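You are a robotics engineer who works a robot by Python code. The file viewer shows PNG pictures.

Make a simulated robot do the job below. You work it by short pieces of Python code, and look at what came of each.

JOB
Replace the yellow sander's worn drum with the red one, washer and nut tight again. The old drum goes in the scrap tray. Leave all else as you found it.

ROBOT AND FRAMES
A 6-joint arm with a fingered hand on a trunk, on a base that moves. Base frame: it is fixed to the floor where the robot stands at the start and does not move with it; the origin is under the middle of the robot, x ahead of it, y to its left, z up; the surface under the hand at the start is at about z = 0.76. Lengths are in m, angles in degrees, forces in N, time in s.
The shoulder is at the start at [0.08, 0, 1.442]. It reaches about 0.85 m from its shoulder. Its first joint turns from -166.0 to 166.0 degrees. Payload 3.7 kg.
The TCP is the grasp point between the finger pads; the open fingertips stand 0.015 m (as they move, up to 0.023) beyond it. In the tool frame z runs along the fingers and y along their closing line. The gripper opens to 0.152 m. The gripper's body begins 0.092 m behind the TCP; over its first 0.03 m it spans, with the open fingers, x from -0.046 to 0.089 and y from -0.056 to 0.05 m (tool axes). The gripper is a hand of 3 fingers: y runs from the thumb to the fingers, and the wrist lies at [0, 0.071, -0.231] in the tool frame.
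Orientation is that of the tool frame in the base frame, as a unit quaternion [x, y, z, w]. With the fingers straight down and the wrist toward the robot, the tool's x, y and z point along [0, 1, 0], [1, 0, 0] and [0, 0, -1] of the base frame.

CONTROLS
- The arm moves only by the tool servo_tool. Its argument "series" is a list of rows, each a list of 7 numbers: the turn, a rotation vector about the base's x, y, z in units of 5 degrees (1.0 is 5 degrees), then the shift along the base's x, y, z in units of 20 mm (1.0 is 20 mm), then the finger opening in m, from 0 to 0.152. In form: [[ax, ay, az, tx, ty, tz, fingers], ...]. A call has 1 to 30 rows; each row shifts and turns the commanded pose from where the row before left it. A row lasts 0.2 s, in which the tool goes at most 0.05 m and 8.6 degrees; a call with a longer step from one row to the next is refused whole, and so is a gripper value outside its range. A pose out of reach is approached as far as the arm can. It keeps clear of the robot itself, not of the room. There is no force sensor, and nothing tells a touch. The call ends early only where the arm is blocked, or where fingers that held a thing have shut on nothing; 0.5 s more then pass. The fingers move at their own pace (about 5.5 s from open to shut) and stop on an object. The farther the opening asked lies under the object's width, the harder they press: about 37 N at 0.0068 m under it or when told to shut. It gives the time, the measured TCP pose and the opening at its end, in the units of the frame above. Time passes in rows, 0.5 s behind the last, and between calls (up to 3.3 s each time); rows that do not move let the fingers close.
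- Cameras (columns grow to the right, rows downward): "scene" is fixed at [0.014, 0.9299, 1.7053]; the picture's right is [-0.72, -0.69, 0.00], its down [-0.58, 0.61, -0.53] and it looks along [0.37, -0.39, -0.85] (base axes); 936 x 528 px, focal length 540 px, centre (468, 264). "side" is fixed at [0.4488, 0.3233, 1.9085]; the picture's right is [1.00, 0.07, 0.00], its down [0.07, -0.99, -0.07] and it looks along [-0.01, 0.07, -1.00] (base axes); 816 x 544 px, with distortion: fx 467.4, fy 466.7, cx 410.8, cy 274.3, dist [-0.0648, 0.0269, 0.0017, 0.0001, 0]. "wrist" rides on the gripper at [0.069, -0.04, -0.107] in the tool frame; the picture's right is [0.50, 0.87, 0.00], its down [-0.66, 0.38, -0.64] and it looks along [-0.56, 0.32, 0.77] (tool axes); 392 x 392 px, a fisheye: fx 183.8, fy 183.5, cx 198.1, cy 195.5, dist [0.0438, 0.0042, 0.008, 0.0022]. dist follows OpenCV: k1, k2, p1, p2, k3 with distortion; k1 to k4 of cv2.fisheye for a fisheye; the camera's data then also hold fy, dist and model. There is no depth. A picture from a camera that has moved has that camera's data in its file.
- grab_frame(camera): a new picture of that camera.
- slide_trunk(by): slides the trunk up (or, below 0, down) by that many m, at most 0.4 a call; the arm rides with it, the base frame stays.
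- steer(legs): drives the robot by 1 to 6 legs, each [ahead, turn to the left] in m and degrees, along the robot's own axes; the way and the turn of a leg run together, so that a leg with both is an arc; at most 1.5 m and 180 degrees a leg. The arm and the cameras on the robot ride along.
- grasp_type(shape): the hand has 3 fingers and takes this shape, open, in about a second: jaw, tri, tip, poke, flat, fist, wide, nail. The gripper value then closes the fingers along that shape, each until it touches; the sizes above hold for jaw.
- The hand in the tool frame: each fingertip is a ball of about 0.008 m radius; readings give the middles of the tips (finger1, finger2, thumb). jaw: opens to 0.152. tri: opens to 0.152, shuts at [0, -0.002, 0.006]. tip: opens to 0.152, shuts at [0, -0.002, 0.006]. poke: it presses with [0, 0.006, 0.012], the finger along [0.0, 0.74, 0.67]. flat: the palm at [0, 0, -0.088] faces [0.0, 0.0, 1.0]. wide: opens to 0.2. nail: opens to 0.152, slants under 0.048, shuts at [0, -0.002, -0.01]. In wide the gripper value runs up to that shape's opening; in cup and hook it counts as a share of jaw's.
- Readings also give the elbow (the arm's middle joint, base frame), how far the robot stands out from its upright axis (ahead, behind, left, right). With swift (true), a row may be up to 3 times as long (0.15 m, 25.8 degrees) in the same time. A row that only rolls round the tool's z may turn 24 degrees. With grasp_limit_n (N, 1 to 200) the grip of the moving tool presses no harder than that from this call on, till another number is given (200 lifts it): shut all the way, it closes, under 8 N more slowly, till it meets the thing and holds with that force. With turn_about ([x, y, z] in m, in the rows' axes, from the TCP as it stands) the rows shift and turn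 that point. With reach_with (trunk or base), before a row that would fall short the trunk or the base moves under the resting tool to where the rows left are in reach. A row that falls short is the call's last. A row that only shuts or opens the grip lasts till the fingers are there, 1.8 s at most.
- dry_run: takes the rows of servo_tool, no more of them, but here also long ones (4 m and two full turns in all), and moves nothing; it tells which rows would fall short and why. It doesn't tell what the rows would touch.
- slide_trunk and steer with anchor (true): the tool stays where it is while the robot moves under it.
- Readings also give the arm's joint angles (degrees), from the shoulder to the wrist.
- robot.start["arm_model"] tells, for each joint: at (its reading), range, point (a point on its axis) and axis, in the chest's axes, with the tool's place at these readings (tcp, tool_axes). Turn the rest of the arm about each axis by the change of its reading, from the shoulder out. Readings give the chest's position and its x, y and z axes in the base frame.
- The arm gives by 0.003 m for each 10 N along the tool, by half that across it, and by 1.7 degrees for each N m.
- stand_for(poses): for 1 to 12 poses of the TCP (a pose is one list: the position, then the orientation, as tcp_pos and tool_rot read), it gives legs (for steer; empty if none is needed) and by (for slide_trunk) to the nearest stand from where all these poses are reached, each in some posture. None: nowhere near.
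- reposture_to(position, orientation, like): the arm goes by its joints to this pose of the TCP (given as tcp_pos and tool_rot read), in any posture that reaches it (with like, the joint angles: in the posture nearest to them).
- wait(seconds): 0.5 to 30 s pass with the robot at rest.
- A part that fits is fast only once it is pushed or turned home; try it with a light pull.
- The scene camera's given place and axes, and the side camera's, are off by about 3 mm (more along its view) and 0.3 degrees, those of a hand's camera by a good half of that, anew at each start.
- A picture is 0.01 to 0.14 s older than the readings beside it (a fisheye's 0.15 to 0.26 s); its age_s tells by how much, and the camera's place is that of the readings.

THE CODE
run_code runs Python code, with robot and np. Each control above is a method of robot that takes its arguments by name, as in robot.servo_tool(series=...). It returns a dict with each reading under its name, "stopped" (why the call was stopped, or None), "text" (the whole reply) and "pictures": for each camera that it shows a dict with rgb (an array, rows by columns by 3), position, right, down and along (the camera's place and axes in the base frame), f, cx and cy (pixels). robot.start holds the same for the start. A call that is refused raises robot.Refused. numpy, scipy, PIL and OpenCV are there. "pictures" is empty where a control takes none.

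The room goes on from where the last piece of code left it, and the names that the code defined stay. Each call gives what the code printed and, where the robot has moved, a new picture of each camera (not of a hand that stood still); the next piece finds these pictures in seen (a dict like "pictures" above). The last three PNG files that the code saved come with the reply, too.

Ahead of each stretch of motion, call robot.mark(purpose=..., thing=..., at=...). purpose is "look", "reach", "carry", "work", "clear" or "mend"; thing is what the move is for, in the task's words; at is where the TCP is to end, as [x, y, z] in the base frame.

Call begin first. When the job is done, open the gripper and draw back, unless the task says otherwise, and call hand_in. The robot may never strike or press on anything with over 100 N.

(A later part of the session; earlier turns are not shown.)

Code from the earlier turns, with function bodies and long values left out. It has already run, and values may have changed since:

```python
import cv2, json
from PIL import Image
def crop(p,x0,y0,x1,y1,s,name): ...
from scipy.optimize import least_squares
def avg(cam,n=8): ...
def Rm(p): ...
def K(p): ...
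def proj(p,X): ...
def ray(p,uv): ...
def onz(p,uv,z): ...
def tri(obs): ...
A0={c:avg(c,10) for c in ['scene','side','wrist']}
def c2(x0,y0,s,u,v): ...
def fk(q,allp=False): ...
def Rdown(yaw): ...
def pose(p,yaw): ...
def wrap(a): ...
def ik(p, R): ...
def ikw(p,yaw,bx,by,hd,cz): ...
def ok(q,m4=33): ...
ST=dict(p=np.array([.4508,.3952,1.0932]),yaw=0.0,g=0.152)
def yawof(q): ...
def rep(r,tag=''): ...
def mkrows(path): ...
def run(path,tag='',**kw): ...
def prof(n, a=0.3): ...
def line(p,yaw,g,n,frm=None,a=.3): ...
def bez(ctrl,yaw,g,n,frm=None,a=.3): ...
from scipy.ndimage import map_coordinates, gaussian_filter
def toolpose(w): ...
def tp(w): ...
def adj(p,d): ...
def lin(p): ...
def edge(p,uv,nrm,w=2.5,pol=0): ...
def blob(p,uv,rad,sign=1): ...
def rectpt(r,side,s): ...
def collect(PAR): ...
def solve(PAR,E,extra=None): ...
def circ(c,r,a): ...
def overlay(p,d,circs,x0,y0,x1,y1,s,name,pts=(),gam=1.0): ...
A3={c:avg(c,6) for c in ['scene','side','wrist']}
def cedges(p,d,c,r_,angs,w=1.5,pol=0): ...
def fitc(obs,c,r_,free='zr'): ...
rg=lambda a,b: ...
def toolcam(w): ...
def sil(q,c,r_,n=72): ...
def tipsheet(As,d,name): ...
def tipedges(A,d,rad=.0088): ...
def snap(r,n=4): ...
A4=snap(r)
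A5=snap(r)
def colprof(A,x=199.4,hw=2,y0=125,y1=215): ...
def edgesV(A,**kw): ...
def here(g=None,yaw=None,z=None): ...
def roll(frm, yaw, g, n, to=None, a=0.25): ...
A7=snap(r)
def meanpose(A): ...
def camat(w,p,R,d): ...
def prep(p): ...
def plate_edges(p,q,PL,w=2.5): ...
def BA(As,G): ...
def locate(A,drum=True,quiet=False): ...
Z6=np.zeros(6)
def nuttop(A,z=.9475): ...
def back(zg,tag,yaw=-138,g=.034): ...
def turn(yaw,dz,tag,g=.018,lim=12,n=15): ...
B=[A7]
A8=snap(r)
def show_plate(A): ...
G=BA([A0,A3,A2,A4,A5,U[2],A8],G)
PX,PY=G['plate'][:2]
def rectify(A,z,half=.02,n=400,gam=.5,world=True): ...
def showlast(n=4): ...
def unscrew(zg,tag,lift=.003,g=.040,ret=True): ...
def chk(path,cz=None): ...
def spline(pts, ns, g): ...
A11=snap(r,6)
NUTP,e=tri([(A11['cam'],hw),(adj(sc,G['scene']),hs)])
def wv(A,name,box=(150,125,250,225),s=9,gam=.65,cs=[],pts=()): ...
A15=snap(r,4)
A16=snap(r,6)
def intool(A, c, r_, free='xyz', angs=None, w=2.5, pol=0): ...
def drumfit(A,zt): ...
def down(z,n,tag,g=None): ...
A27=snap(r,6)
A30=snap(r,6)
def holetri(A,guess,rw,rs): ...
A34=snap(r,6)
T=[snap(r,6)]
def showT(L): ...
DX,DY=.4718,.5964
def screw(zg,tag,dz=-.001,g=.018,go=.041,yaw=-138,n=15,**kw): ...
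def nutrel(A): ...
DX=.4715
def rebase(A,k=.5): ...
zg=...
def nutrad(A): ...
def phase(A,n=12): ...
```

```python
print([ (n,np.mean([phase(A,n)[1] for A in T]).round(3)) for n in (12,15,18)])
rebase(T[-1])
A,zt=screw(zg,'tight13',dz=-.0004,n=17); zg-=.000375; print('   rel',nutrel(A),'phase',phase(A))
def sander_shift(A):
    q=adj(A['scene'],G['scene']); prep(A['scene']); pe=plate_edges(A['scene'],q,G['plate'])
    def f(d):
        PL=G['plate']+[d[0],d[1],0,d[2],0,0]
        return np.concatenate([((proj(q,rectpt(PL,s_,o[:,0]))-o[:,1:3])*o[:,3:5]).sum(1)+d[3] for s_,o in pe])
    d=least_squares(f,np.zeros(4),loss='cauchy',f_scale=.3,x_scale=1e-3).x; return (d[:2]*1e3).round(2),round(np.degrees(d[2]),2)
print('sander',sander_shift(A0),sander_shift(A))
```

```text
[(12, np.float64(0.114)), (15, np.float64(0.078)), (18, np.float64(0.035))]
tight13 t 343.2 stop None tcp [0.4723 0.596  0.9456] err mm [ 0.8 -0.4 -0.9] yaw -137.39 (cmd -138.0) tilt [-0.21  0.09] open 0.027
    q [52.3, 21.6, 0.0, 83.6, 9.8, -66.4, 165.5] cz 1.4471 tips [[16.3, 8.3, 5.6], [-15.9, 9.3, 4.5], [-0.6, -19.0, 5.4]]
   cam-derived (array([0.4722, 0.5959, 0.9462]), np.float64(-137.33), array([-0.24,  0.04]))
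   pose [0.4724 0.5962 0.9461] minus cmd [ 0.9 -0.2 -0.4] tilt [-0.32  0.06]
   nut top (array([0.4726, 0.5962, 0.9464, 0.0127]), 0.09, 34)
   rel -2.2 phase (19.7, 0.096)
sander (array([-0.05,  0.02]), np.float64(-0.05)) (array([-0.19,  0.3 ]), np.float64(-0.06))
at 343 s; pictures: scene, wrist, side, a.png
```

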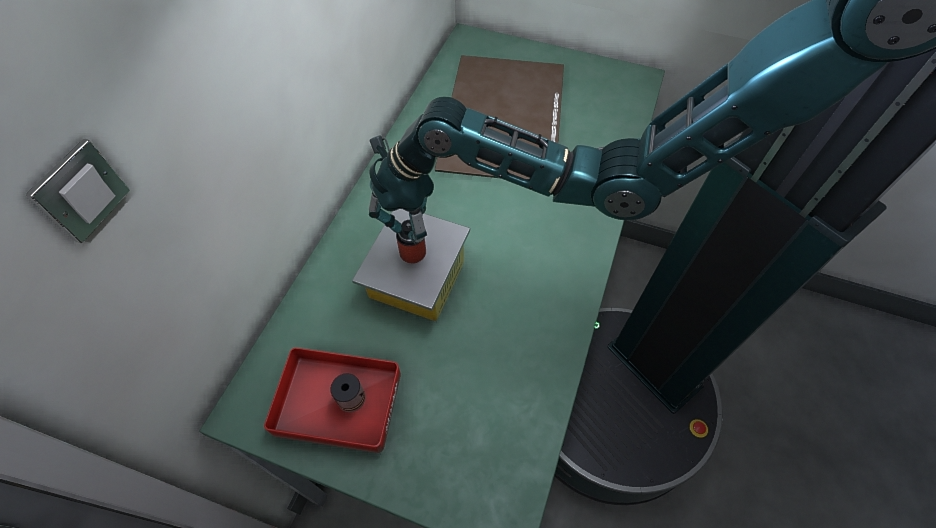

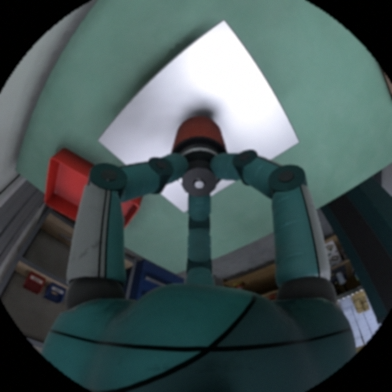

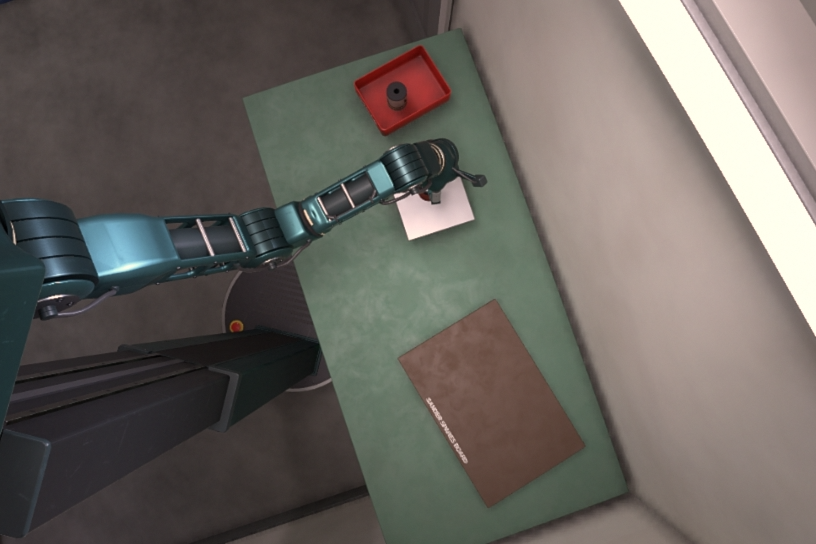

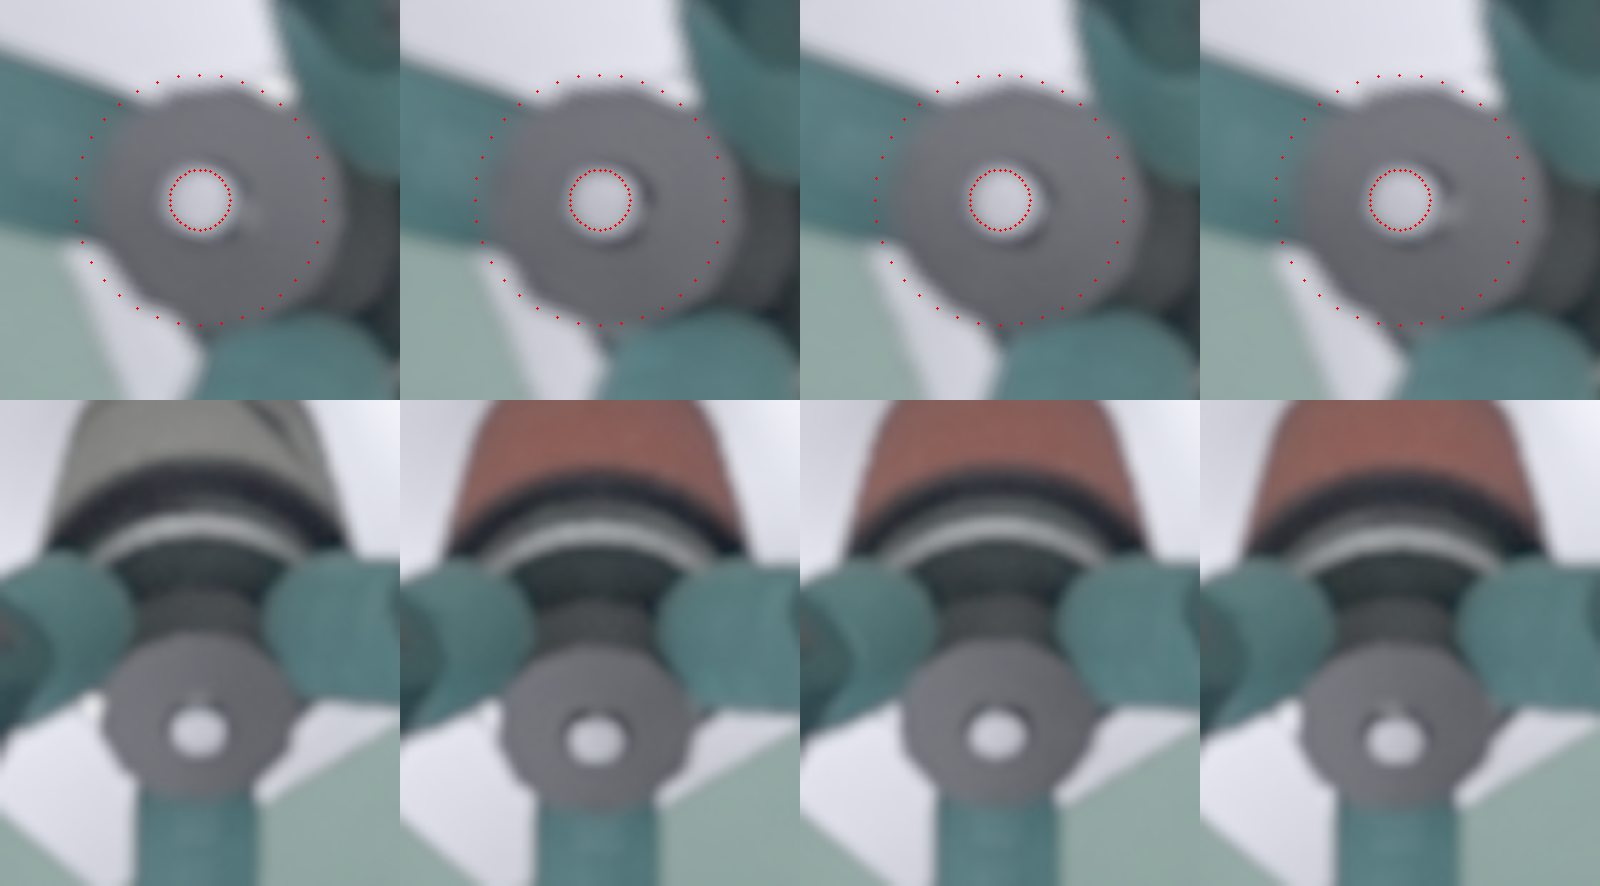

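```python
zg=.9465
path=[here(.041)]; path+=roll(path[-1],-30,.041,9,to=[DX,DY,zg]); path+=[path[-1][:4]+(.016,)]*3
path+=line([DX,DY,zg],-70,.016,8,frm=path[-1],a=.2); path+=[path[-1]]
r=run(path,'final a',grasp_limit_n=35); F=[snap(r,6)]; locate(F[-1]); print('   sander',sander_shift(F[-1]),'lag',round(yawof(r['tool_rot'])[0]-ST['yaw'],2))
try: print(nutrel(F[-1]),phase(F[-1]))
except Exception as e: print(e)
showT([A4,T[-1],F[-1]])
```

```text
final a t 349.9 stop None tcp [0.472  0.5964 0.9455] err mm [ 0.5  0.  -1. ] yaw -69.38 (cmd -70.0) tilt [-0.25  0.07] open 0.0244
    q [58.6, 33.3, 0.0, 63.3, 40.2, -94.0, 96.0] cz 1.4476 tips [[15.4, 9.4, 4.6], [-15.0, 8.6, 4.4], [-0.2, -17.1, 4.6]]
   cam-derived (array([0.471 , 0.5962, 0.9472]), np.float64(-69.47), array([-0.27,  0.03]))
   pose [0.4718 0.5967 0.9465] minus cmd [ 0.3  0.3 -0. ] tilt [-0.3  -0.21]
   sander (array([-0.07,  0.41]), np.float64(-0.16)) lag 0.62
0.8 (9.2, 0.192)
at 350 s; pictures: scene, wrist, side, a.png
```

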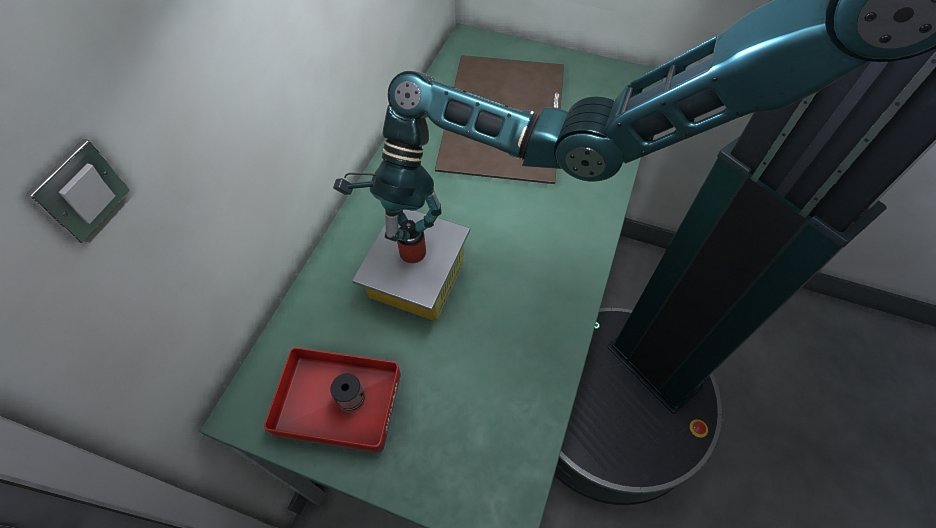

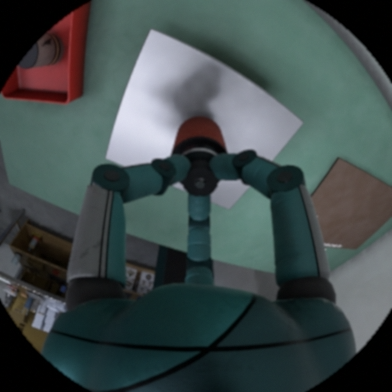

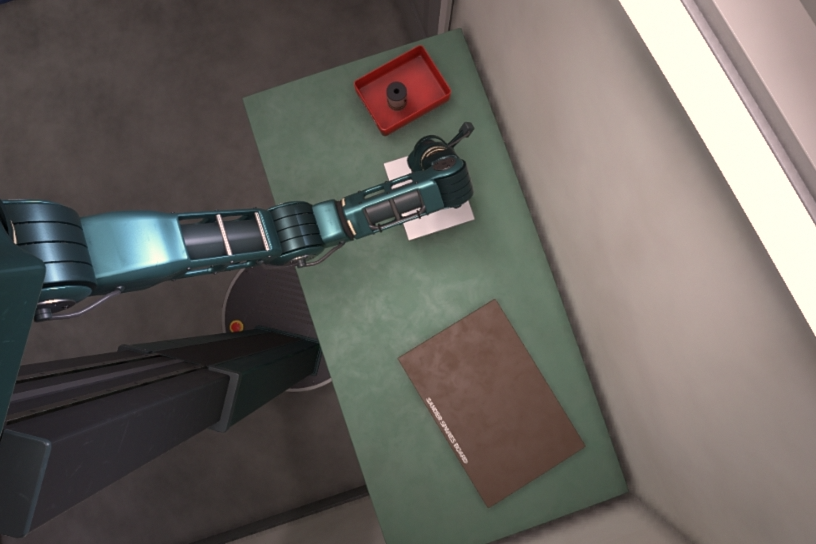

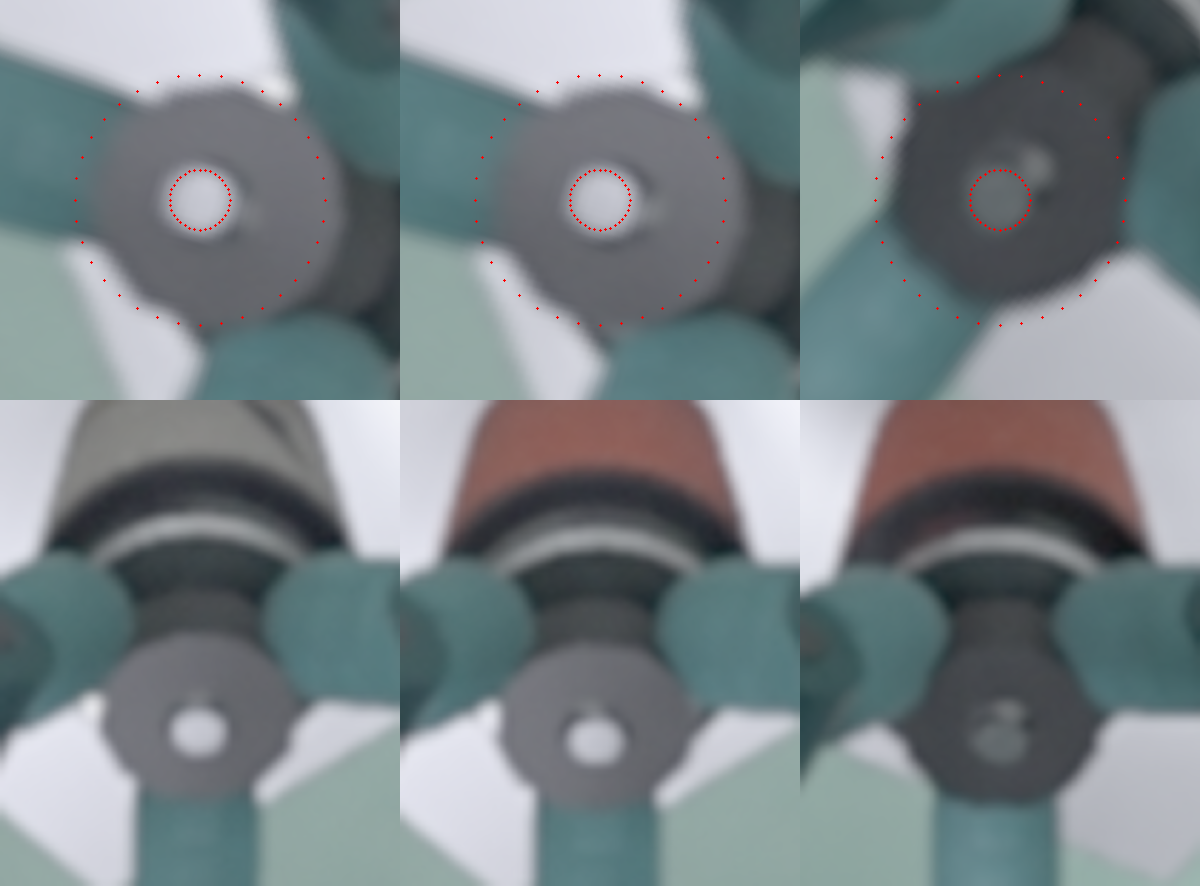

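```python
for y in (-95,-117):
    path=line([DX,DY,zg],y,.016,5,a=.2); path+=[path[-1]]
    r=run(path,f'final {y}'); F.append(snap(r,6)); locate(F[-1]); sh=sander_shift(F[-1]); lag=(yawof(r['tool_rot'])[0]+tp(F[-1]['wrist'])[1])/2-ST['yaw']; print('   sander',sh,'lag',round(lag,2))
    if r['stopped'] or lag>1.3 or abs(sh[1])>1: break
showT([T[-1]]+F[-3:])
Image.fromarray(np.vstack([wv(A,None,box=(70,130,330,260),s=4,gam=.6) for A in (F[0],F[-1])])).save('b.png')
```

```text
final -95 t 351.3 stop None tcp [0.4722 0.5964 0.9455] err mm [ 0.7  0.  -1. ] yaw -94.47 (cmd -95.0) tilt [-0.23  0.01] open 0.0244
    q [57.6, 27.3, 0.0, 74.0, 35.1, -81.7, 119.2] cz 1.4475 tips [[15.4, 9.4, 4.6], [-15.0, 8.6, 4.4], [-0.2, -17.1, 4.6]]
   cam-derived (array([0.4713, 0.5963, 0.9461]), np.float64(-94.61), array([-0.34,  0.05]))
   pose [0.4722 0.5966 0.9462] minus cmd [ 0.7  0.2 -0.3] tilt [-0.38 -0.06]
   sander (array([-0.31,  0.24]), np.float64(-0.05)) lag 0.46
final -117 t 352.9 stop None tcp [0.4724 0.5965 0.9454] err mm [ 0.9  0.1 -1.1] yaw -116.35 (cmd -117.0) tilt [-0.09  0.14] open 0.0244
    q [55.3, 23.4, 0.0, 80.5, 24.6, -72.0, 141.3] cz 1.4476 tips [[15.4, 9.4, 4.6], [-15.0, 8.6, 4.4], [-0.2, -17.1, 4.6]]
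   cam-derived (array([0.4723, 0.5968, 0.9462]), np.float64(-116.41), array([-0.08,  0.19]))
   pose [0.4726 0.5966 0.946 ] minus cmd [ 1.1  0.2 -0.5] tilt [-0.19  0.16]
   sander (array([-0.29,  0.34]), np.float64(-0.03)) lag 0.62
at 353 s; pictures: scene, wrist, side, a.png, b.png
```

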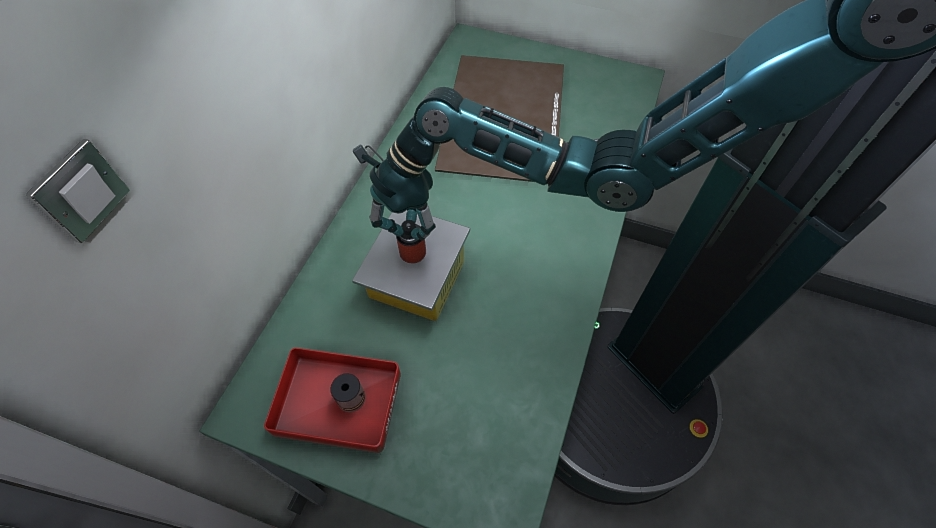

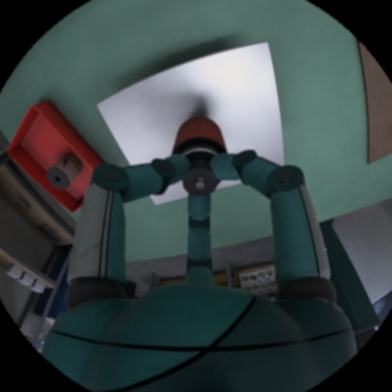

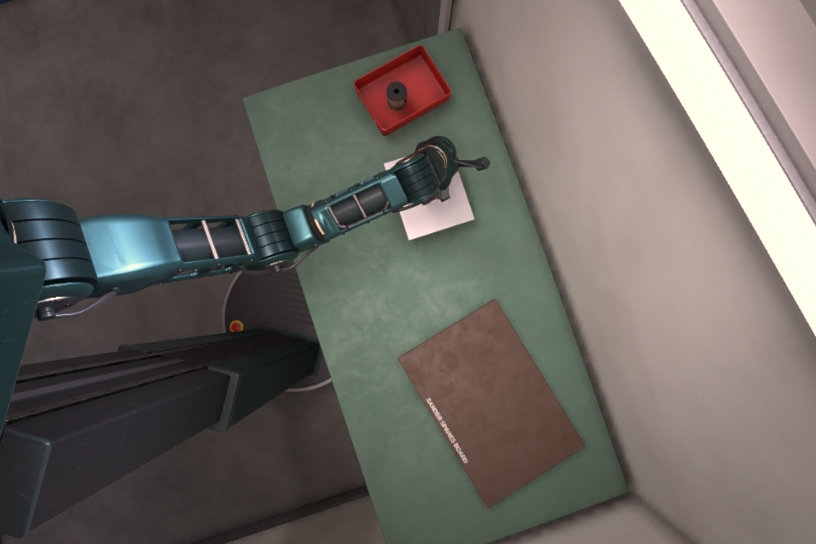

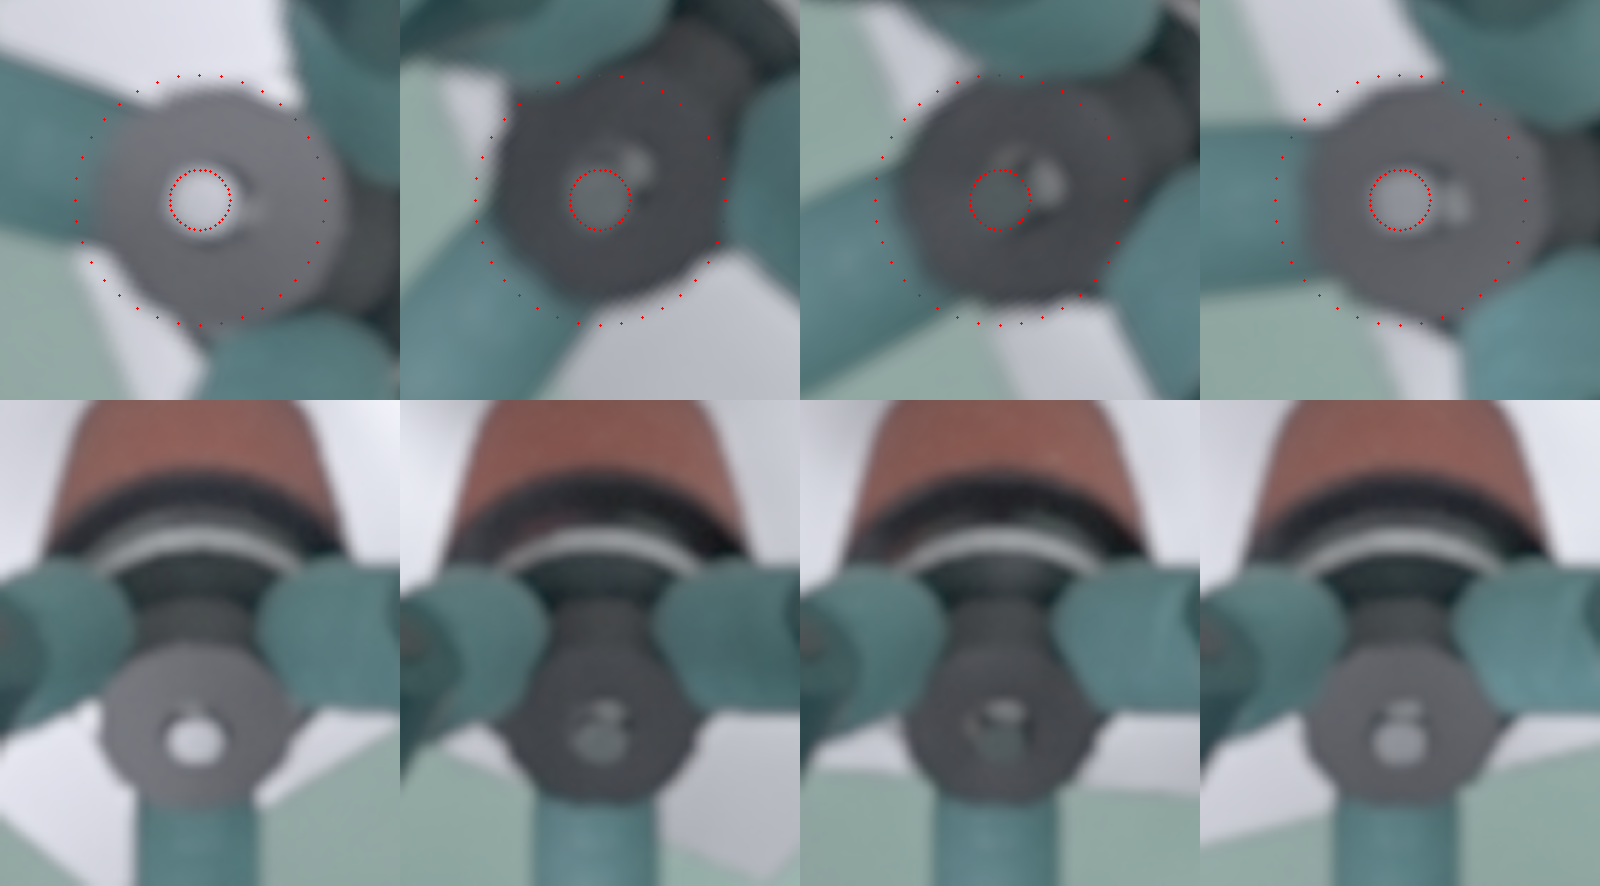

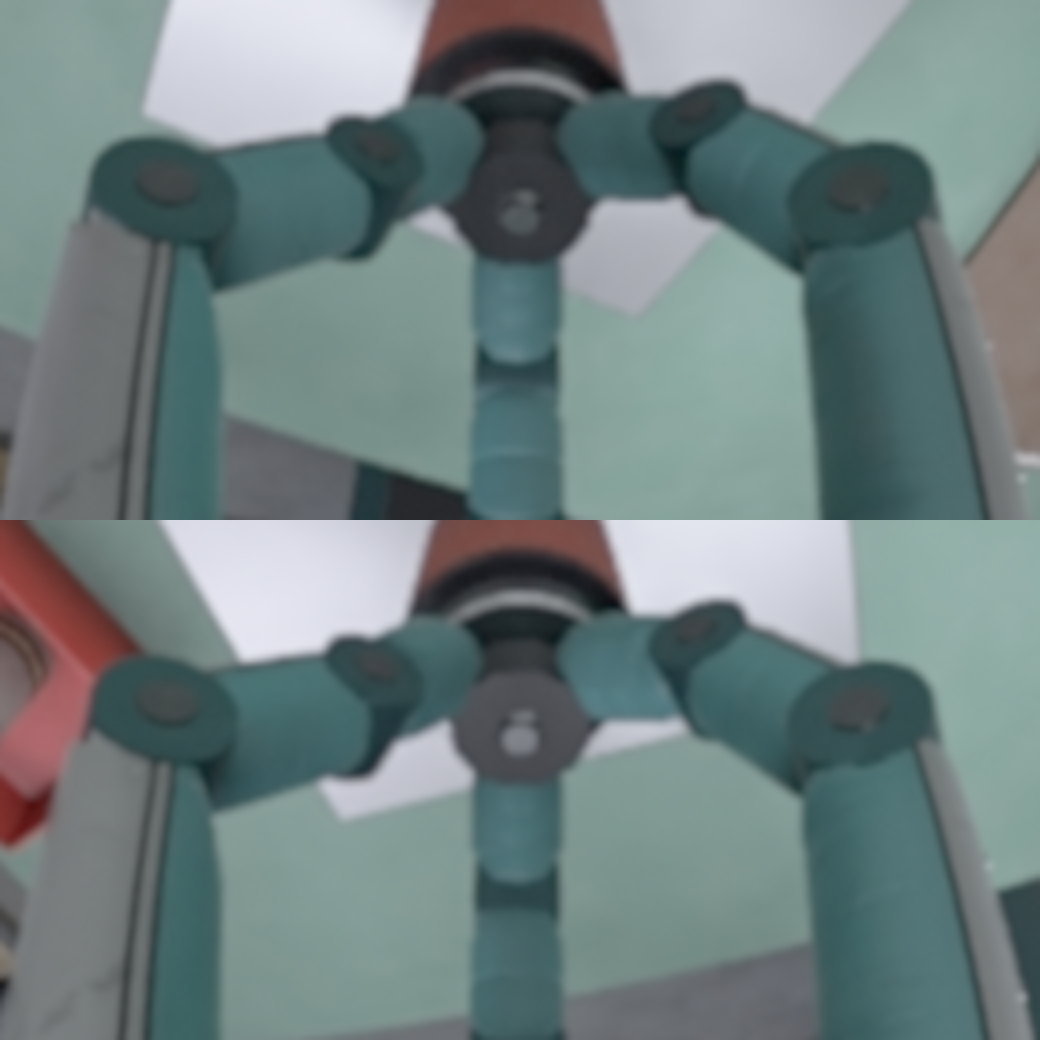

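```python
path=line([DX,DY,zg],-139,.016,5,a=.2); path+=[path[-1]]
r=run(path,'final -139'); F.append(snap(r,8)); locate(F[-1]); sh=sander_shift(F[-1]); lag=(yawof(r['tool_rot'])[0]+tp(F[-1]['wrist'])[1])/2-ST['yaw']; print('   sander',sh,'lag',round(lag,2))
for A in (A4,A5,T[-2],T[-1],F[-2],F[-1]): print(nutrel(A),phase(A),nuttop(A,.946)[0][2])
showT([A4,A5,F[-2],F[-1]])
```

```text
final -139 t 354.6 stop None tcp [0.4725 0.5963 0.9454] err mm [ 1.  -0.1 -1.1] yaw -138.41 (cmd -139.0) tilt [-0.31  0.14] open 0.0237
    q [52.1, 21.5, 0.0, 83.8, 9.1, -66.3, 166.7] cz 1.4475 tips [[15.4, 9.4, 4.6], [-15.0, 8.6, 4.4], [-0.2, -16.8, 5.0]]
   cam-derived (array([0.473 , 0.5961, 0.9466]), np.float64(-138.34), array([-0.27,  0.1 ]))
   pose [0.4726 0.5966 0.946 ] minus cmd [ 1.1  0.2 -0.5] tilt [-0.35  0.1 ]
   sander (array([-0.18,  0.3 ]), np.float64(-0.08)) lag 0.62
-2.5 (20.8, 0.112) 0.9466
-2.2 (12.8, 0.071) 0.9469
-1.8 (0.6, 0.137) 0.9467
-2.2 (19.7, 0.096) 0.9464
-1.9 (23.3, 0.174) 0.9461
-2.4 (2.6, 0.154) 0.9462
at 355 s; pictures: scene, wrist, side, a.png
```

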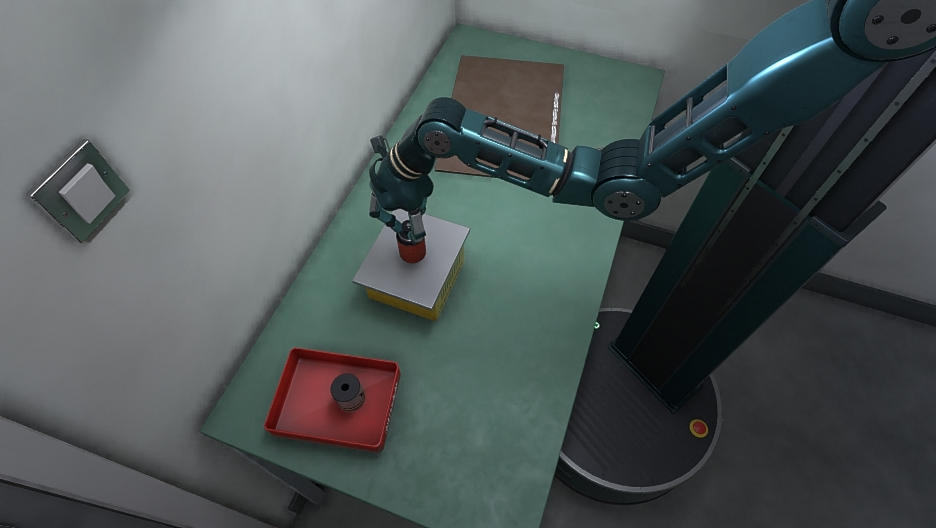

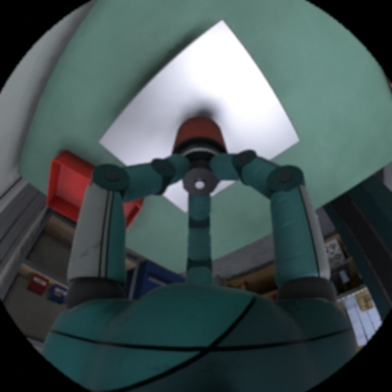

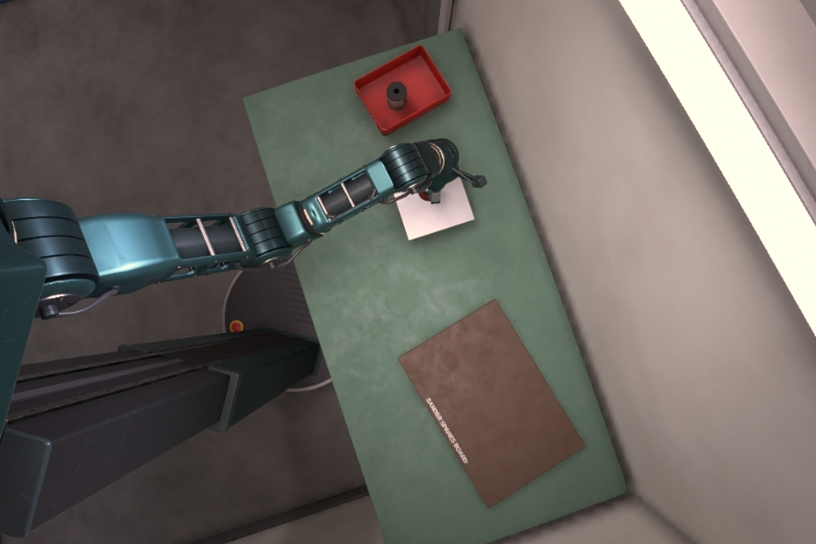

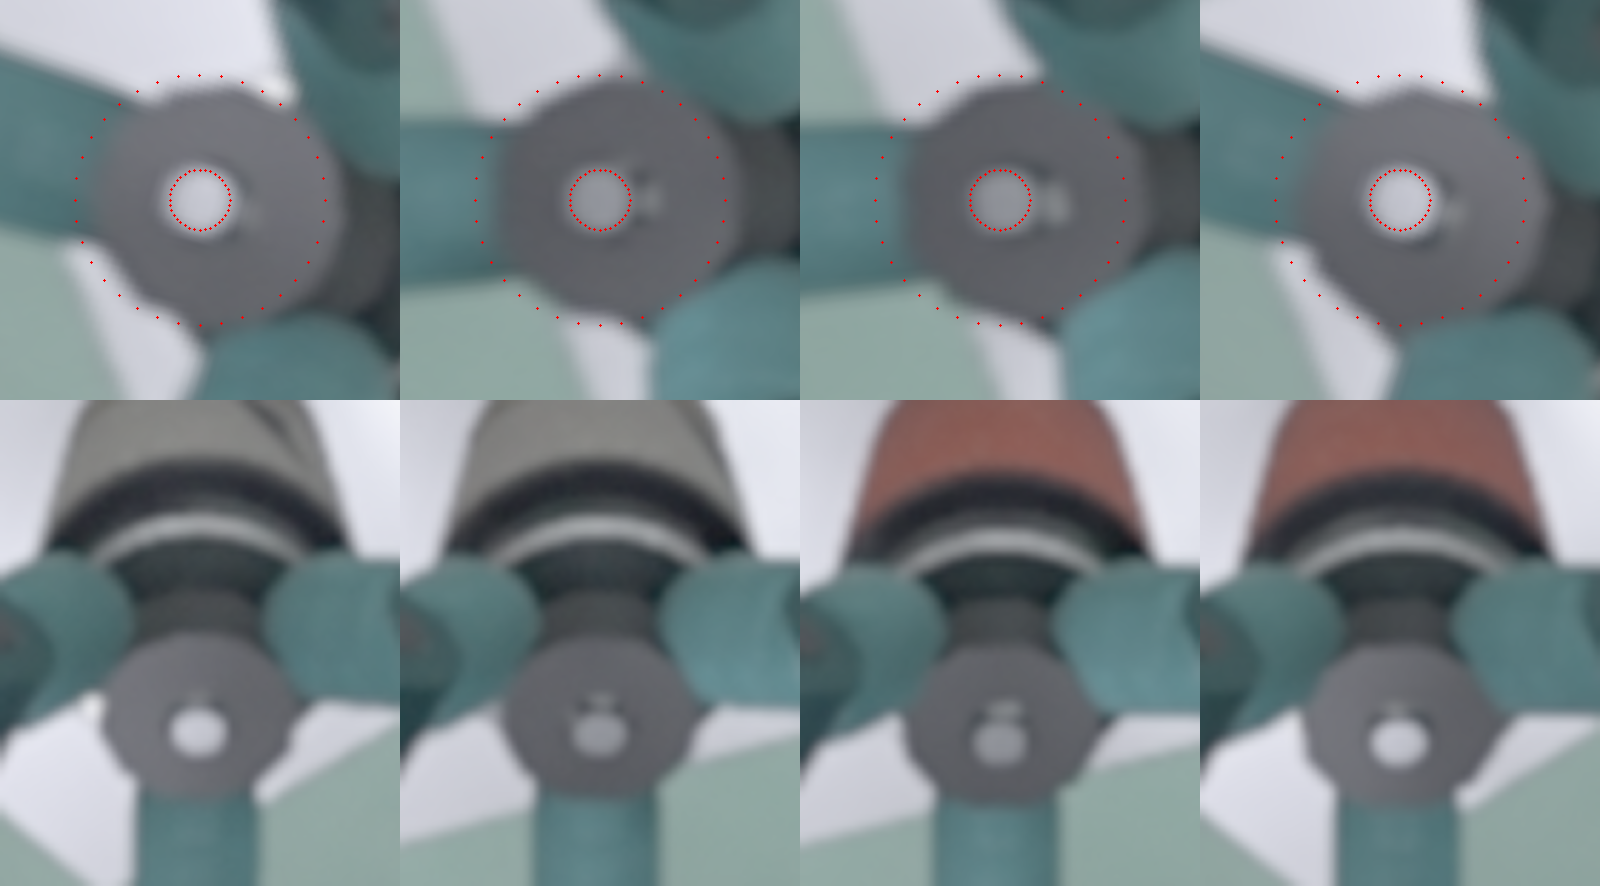

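```python
def hp(A,cam,box):
    x0,y0,x1,y1=box; g=lin(A[cam])[...,0]; h=(gaussian_filter(g,.5)-gaussian_filter(g,1.5))[y0:y1,x0:x1]; h=h-h.mean(0,keepdims=True); h=h-h.mean(1,keepdims=True); return h/np.linalg.norm(h)
L=[A34,T[3],T[-2],T[-1]]+F
for cam,box in (('scene',(404,250,420,258)),('wrist',(188,122,212,132))):
    H=[hp(A,cam,box) for A in L]; print(cam); print(np.array([[ (a*b).sum() for a in H] for b in H]).round(2))
def unwrapdrum(A):
    q=A['cam']; a0=np.arctan2(q['position'][1]-PY,q['position'][0]-PX); a=np.radians(np.linspace(-90,120,840)); z=np.linspace(.919,.865,200); Aa,Zz=np.meshgrid(a,z)
    u=proj(q,np.c_[PX+.025*np.cos(Aa.ravel()),PY+.025*np.sin(Aa.ravel()),Zz.ravel()]).astype(np.float32)
    g=lin(A['wrist']).mean(2); g=gaussian_filter(g,.6)-gaussian_filter(g,2)
    im=cv2.remap(g.astype(np.float32),u[:,0].reshape(Aa.shape),u[:,1].reshape(Aa.shape),cv2.INTER_CUBIC)*(abs(Aa-a0)<1.0)
    return np.clip(128+im*70,0,255).astype(np.uint8)
Image.fromarray(np.vstack([unwrapdrum(A) for A in (T[-2],T[-1],F[1],F[2],F[3])])).save('a.png')
```

```text
scene
[[1.   0.86 0.92 0.9  0.92 0.92 0.91 0.8 ]
 [0.86 1.   0.87 0.86 0.86 0.86 0.86 0.81]
 [0.92 0.87 1.   0.91 0.92 0.9  0.93 0.85]
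 [0.9  0.86 0.91 1.   0.92 0.94 0.94 0.86]
 [0.92 0.86 0.92 0.92 1.   0.94 0.92 0.84]
 [0.92 0.86 0.9  0.94 0.94 1.   0.93 0.84]
 [0.91 0.86 0.93 0.94 0.92 0.93 1.   0.85]
 [0.8  0.81 0.85 0.86 0.84 0.84 0.85 1.  ]]
wrist
[[1.   0.11 0.13 0.18 0.09 0.22 0.1  0.27]
 [0.11 1.   0.67 0.67 0.43 0.61 0.65 0.64]
 [0.13 0.67 1.   0.64 0.44 0.67 0.68 0.74]
 [0.18 0.67 0.64 1.   0.42 0.7  0.73 0.69]
 [0.09 0.43 0.44 0.42 1.   0.47 0.41 0.37]
 [0.22 0.61 0.67 0.7  0.47 1.   0.78 0.65]
 [0.1  0.65 0.68 0.73 0.41 0.78 1.   0.65]
 [0.27 0.64 0.74 0.69 0.37 0.65 0.65 1.  ]]
at 355 s; pictures: a.png
```

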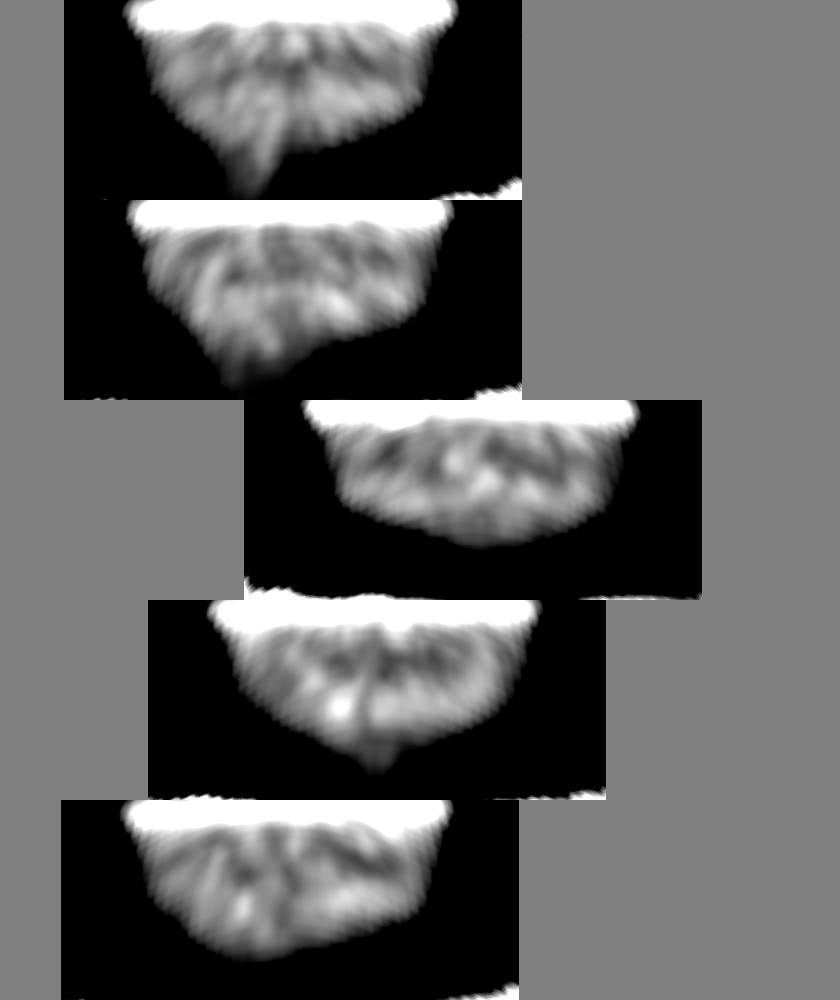

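```python
zg=.9462
def step(y,pre=None):
    path=list(pre) if pre else []
    path+=line([DX,DY,zg],y,.016,5,a=.2,frm=path[-1] if path else None); path+=[path[-1]]
    r=run(path,f'final {y}'); F.append(snap(r,6)); locate(F[-1]); sh=sander_shift(F[-1]); lag=(yawof(r['tool_rot'])[0]+tp(F[-1]['wrist'])[1])/2-ST['yaw']; print('   sander',sh,'lag',round(lag,2))
    return r['stopped'] or lag>1.2 or abs(sh[1])>1
pre=[here(.041)]; pre+=roll(pre[-1],-70,.041,7,to=[DX,DY,zg]); pre+=[pre[-1][:4]+(.016,)]*3
stop=step(-95,pre)
if not stop: stop=step(-117)
showT(F[-4:])
for A in F[-3:]: print(nutrel(A),phase(A),nuttop(A,.946)[0][2])
```

```text
final -95 t 359.7 stop None tcp [0.472  0.596  0.9456] err mm [ 0.5 -0.4 -0.6] yaw -94.24 (cmd -95.0) tilt [-0.45  0.36] open 0.0264
    q [57.8, 27.4, 0.0, 73.8, 35.6, -81.9, 118.7] cz 1.4476 tips [[15.1, 9.2, 4.1], [-15.0, 8.0, 3.6], [-0.2, -16.6, 4.2]]
   cam-derived (array([0.4719, 0.5967, 0.9463]), np.float64(-94.29), array([-0.42,  0.3 ]))
   pose [0.472  0.5961 0.9463] minus cmd [ 0.5 -0.3  0.1] tilt [-0.48  0.2 ]
   sander (array([-0.31,  0.22]), np.float64(-0.05)) lag 0.73
final -117 t 361.1 stop None tcp [0.4721 0.5961 0.9455] err mm [ 0.6 -0.3 -0.7] yaw -116.24 (cmd -117.0) tilt [-0.11  0.03] open 0.0264
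    q [55.4, 23.5, 0.0, 80.4, 24.7, -72.1, 141.0] cz 1.4469 tips [[15.1, 9.2, 4.1], [-15.0, 8.0, 3.6], [-0.2, -16.6, 4.2]]
   cam-derived (array([0.4709, 0.5973, 0.9472]), np.float64(-116.09), array([-0.14,  0.03]))
   pose [0.4721 0.5968 0.9461] minus cmd [ 0.6  0.4 -0.1] tilt [-0.38  0.07]
   sander (array([-0.3 ,  0.34]), np.float64(-0.04)) lag 0.84
-2.4 (2.6, 0.154) 0.9462
4.3 (12.6, 0.176) 0.9472
-2.1 (23.4, 0.149) 0.9464
at 361 s; pictures: scene, wrist, side, a.png
```

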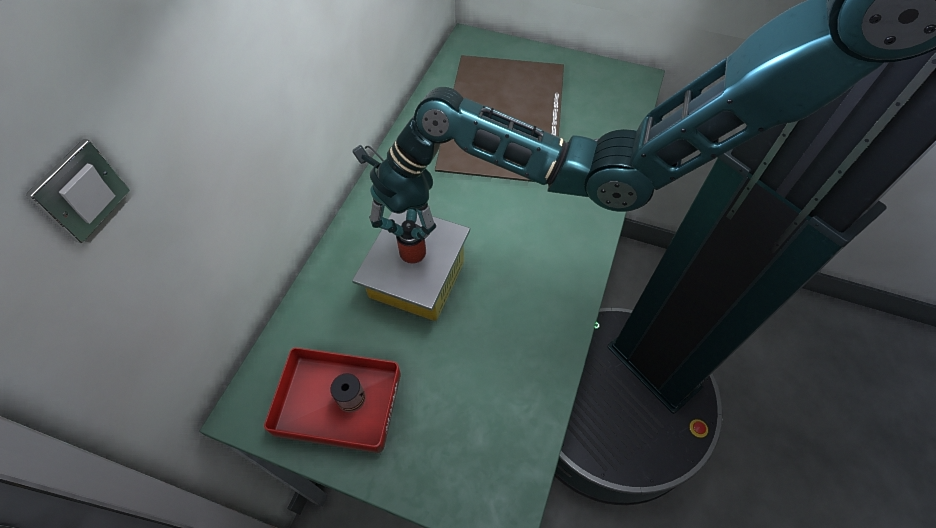

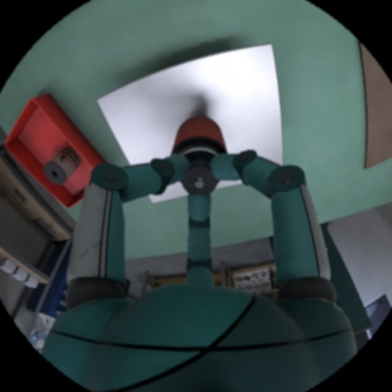

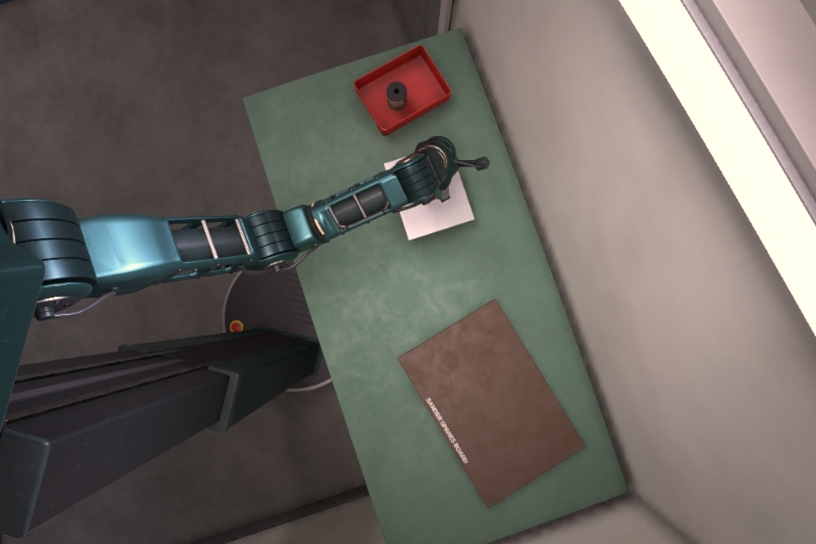

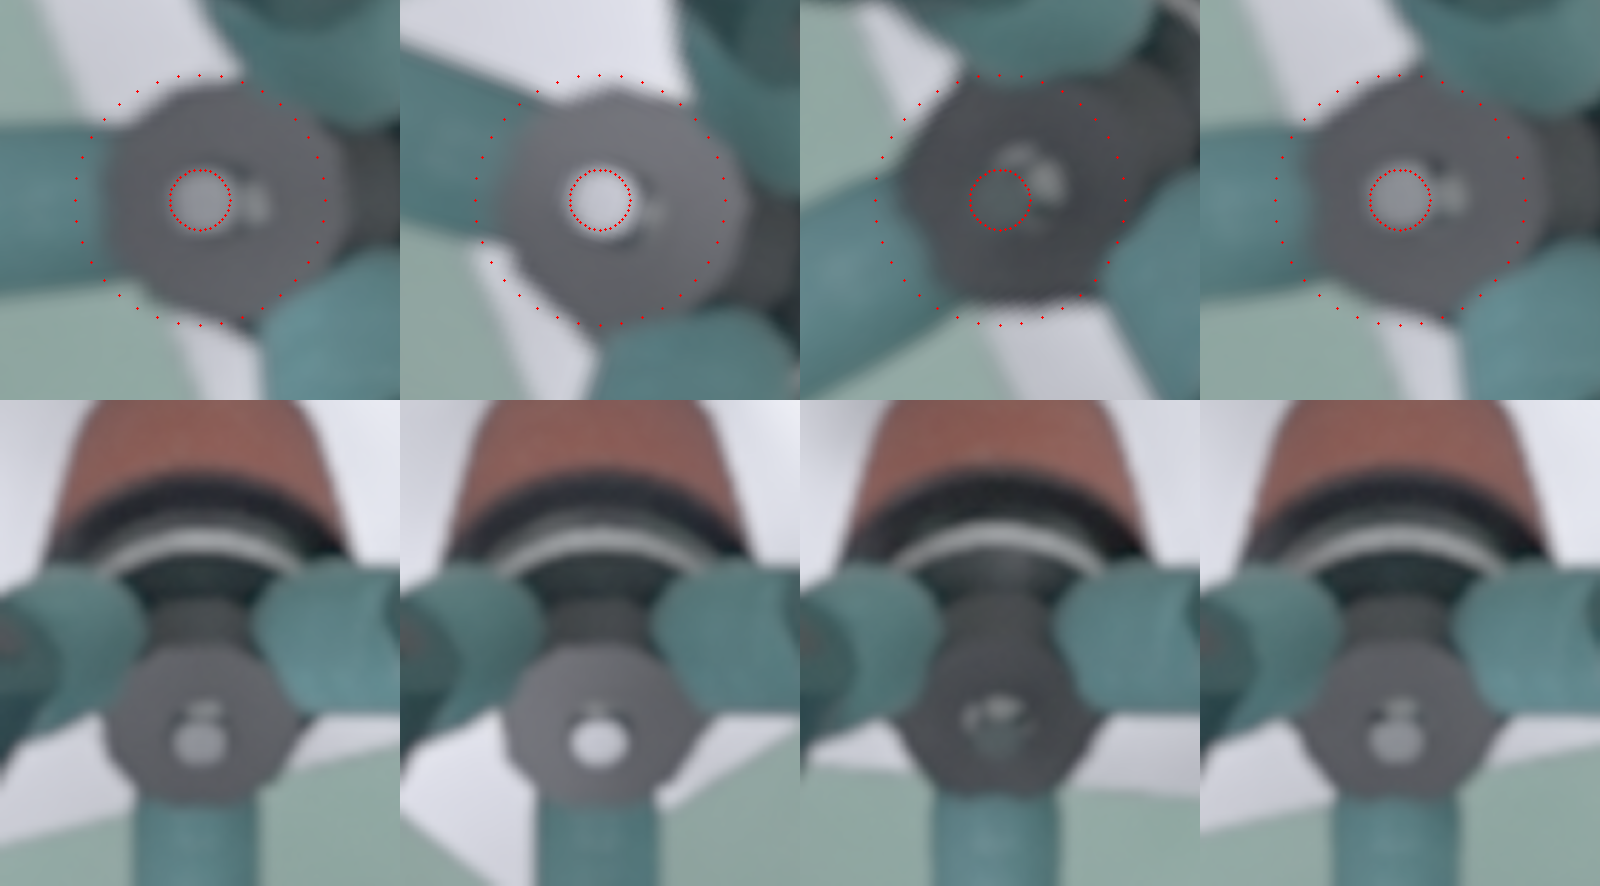

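```python
def rect2(A,c,z,half=.018,n=400,gam=.5):
    q=A['cam']; xs=np.linspace(-half,half,n); X,Y=np.meshgrid(xs,-xs)
    u=proj(q,np.c_[c[0]+X.ravel(),c[1]+Y.ravel(),np.full(X.size,z)]).astype(np.float32)
    im=cv2.remap(lin(A['wrist']),u[:,0].reshape(n,n),u[:,1].reshape(n,n),cv2.INTER_CUBIC)
    lo,hi=np.percentile(im,[1,97]); return np.clip(255*(np.clip((im-lo)/(hi-lo),0,1))**gam,0,255).astype(np.uint8)
ims=[];prof_=[]
for A in (A11,A34,A15,A16,A27,A30):
    hw=blob(A['wrist'],proj(A['cam'],NUTP)[0],9,-1); c=onz(A['cam'],hw,.7755)[0]; ims.append(rect2(A,c,.7755,gam=.9))
Image.fromarray(np.vstack([np.hstack(ims[:3]),np.hstack(ims[3:])])).save('a.png')
ims=[]
for A,z in ((A3,.9465),(A7,.947),(B[-1],.95),(A8,.9475)):
    ims.append(rect2(A,(PX,PY),z,gam=.8))
Image.fromarray(np.hstack(ims)).save('b.png')
```

```text
at 361 s; pictures: a.png, b.png
```

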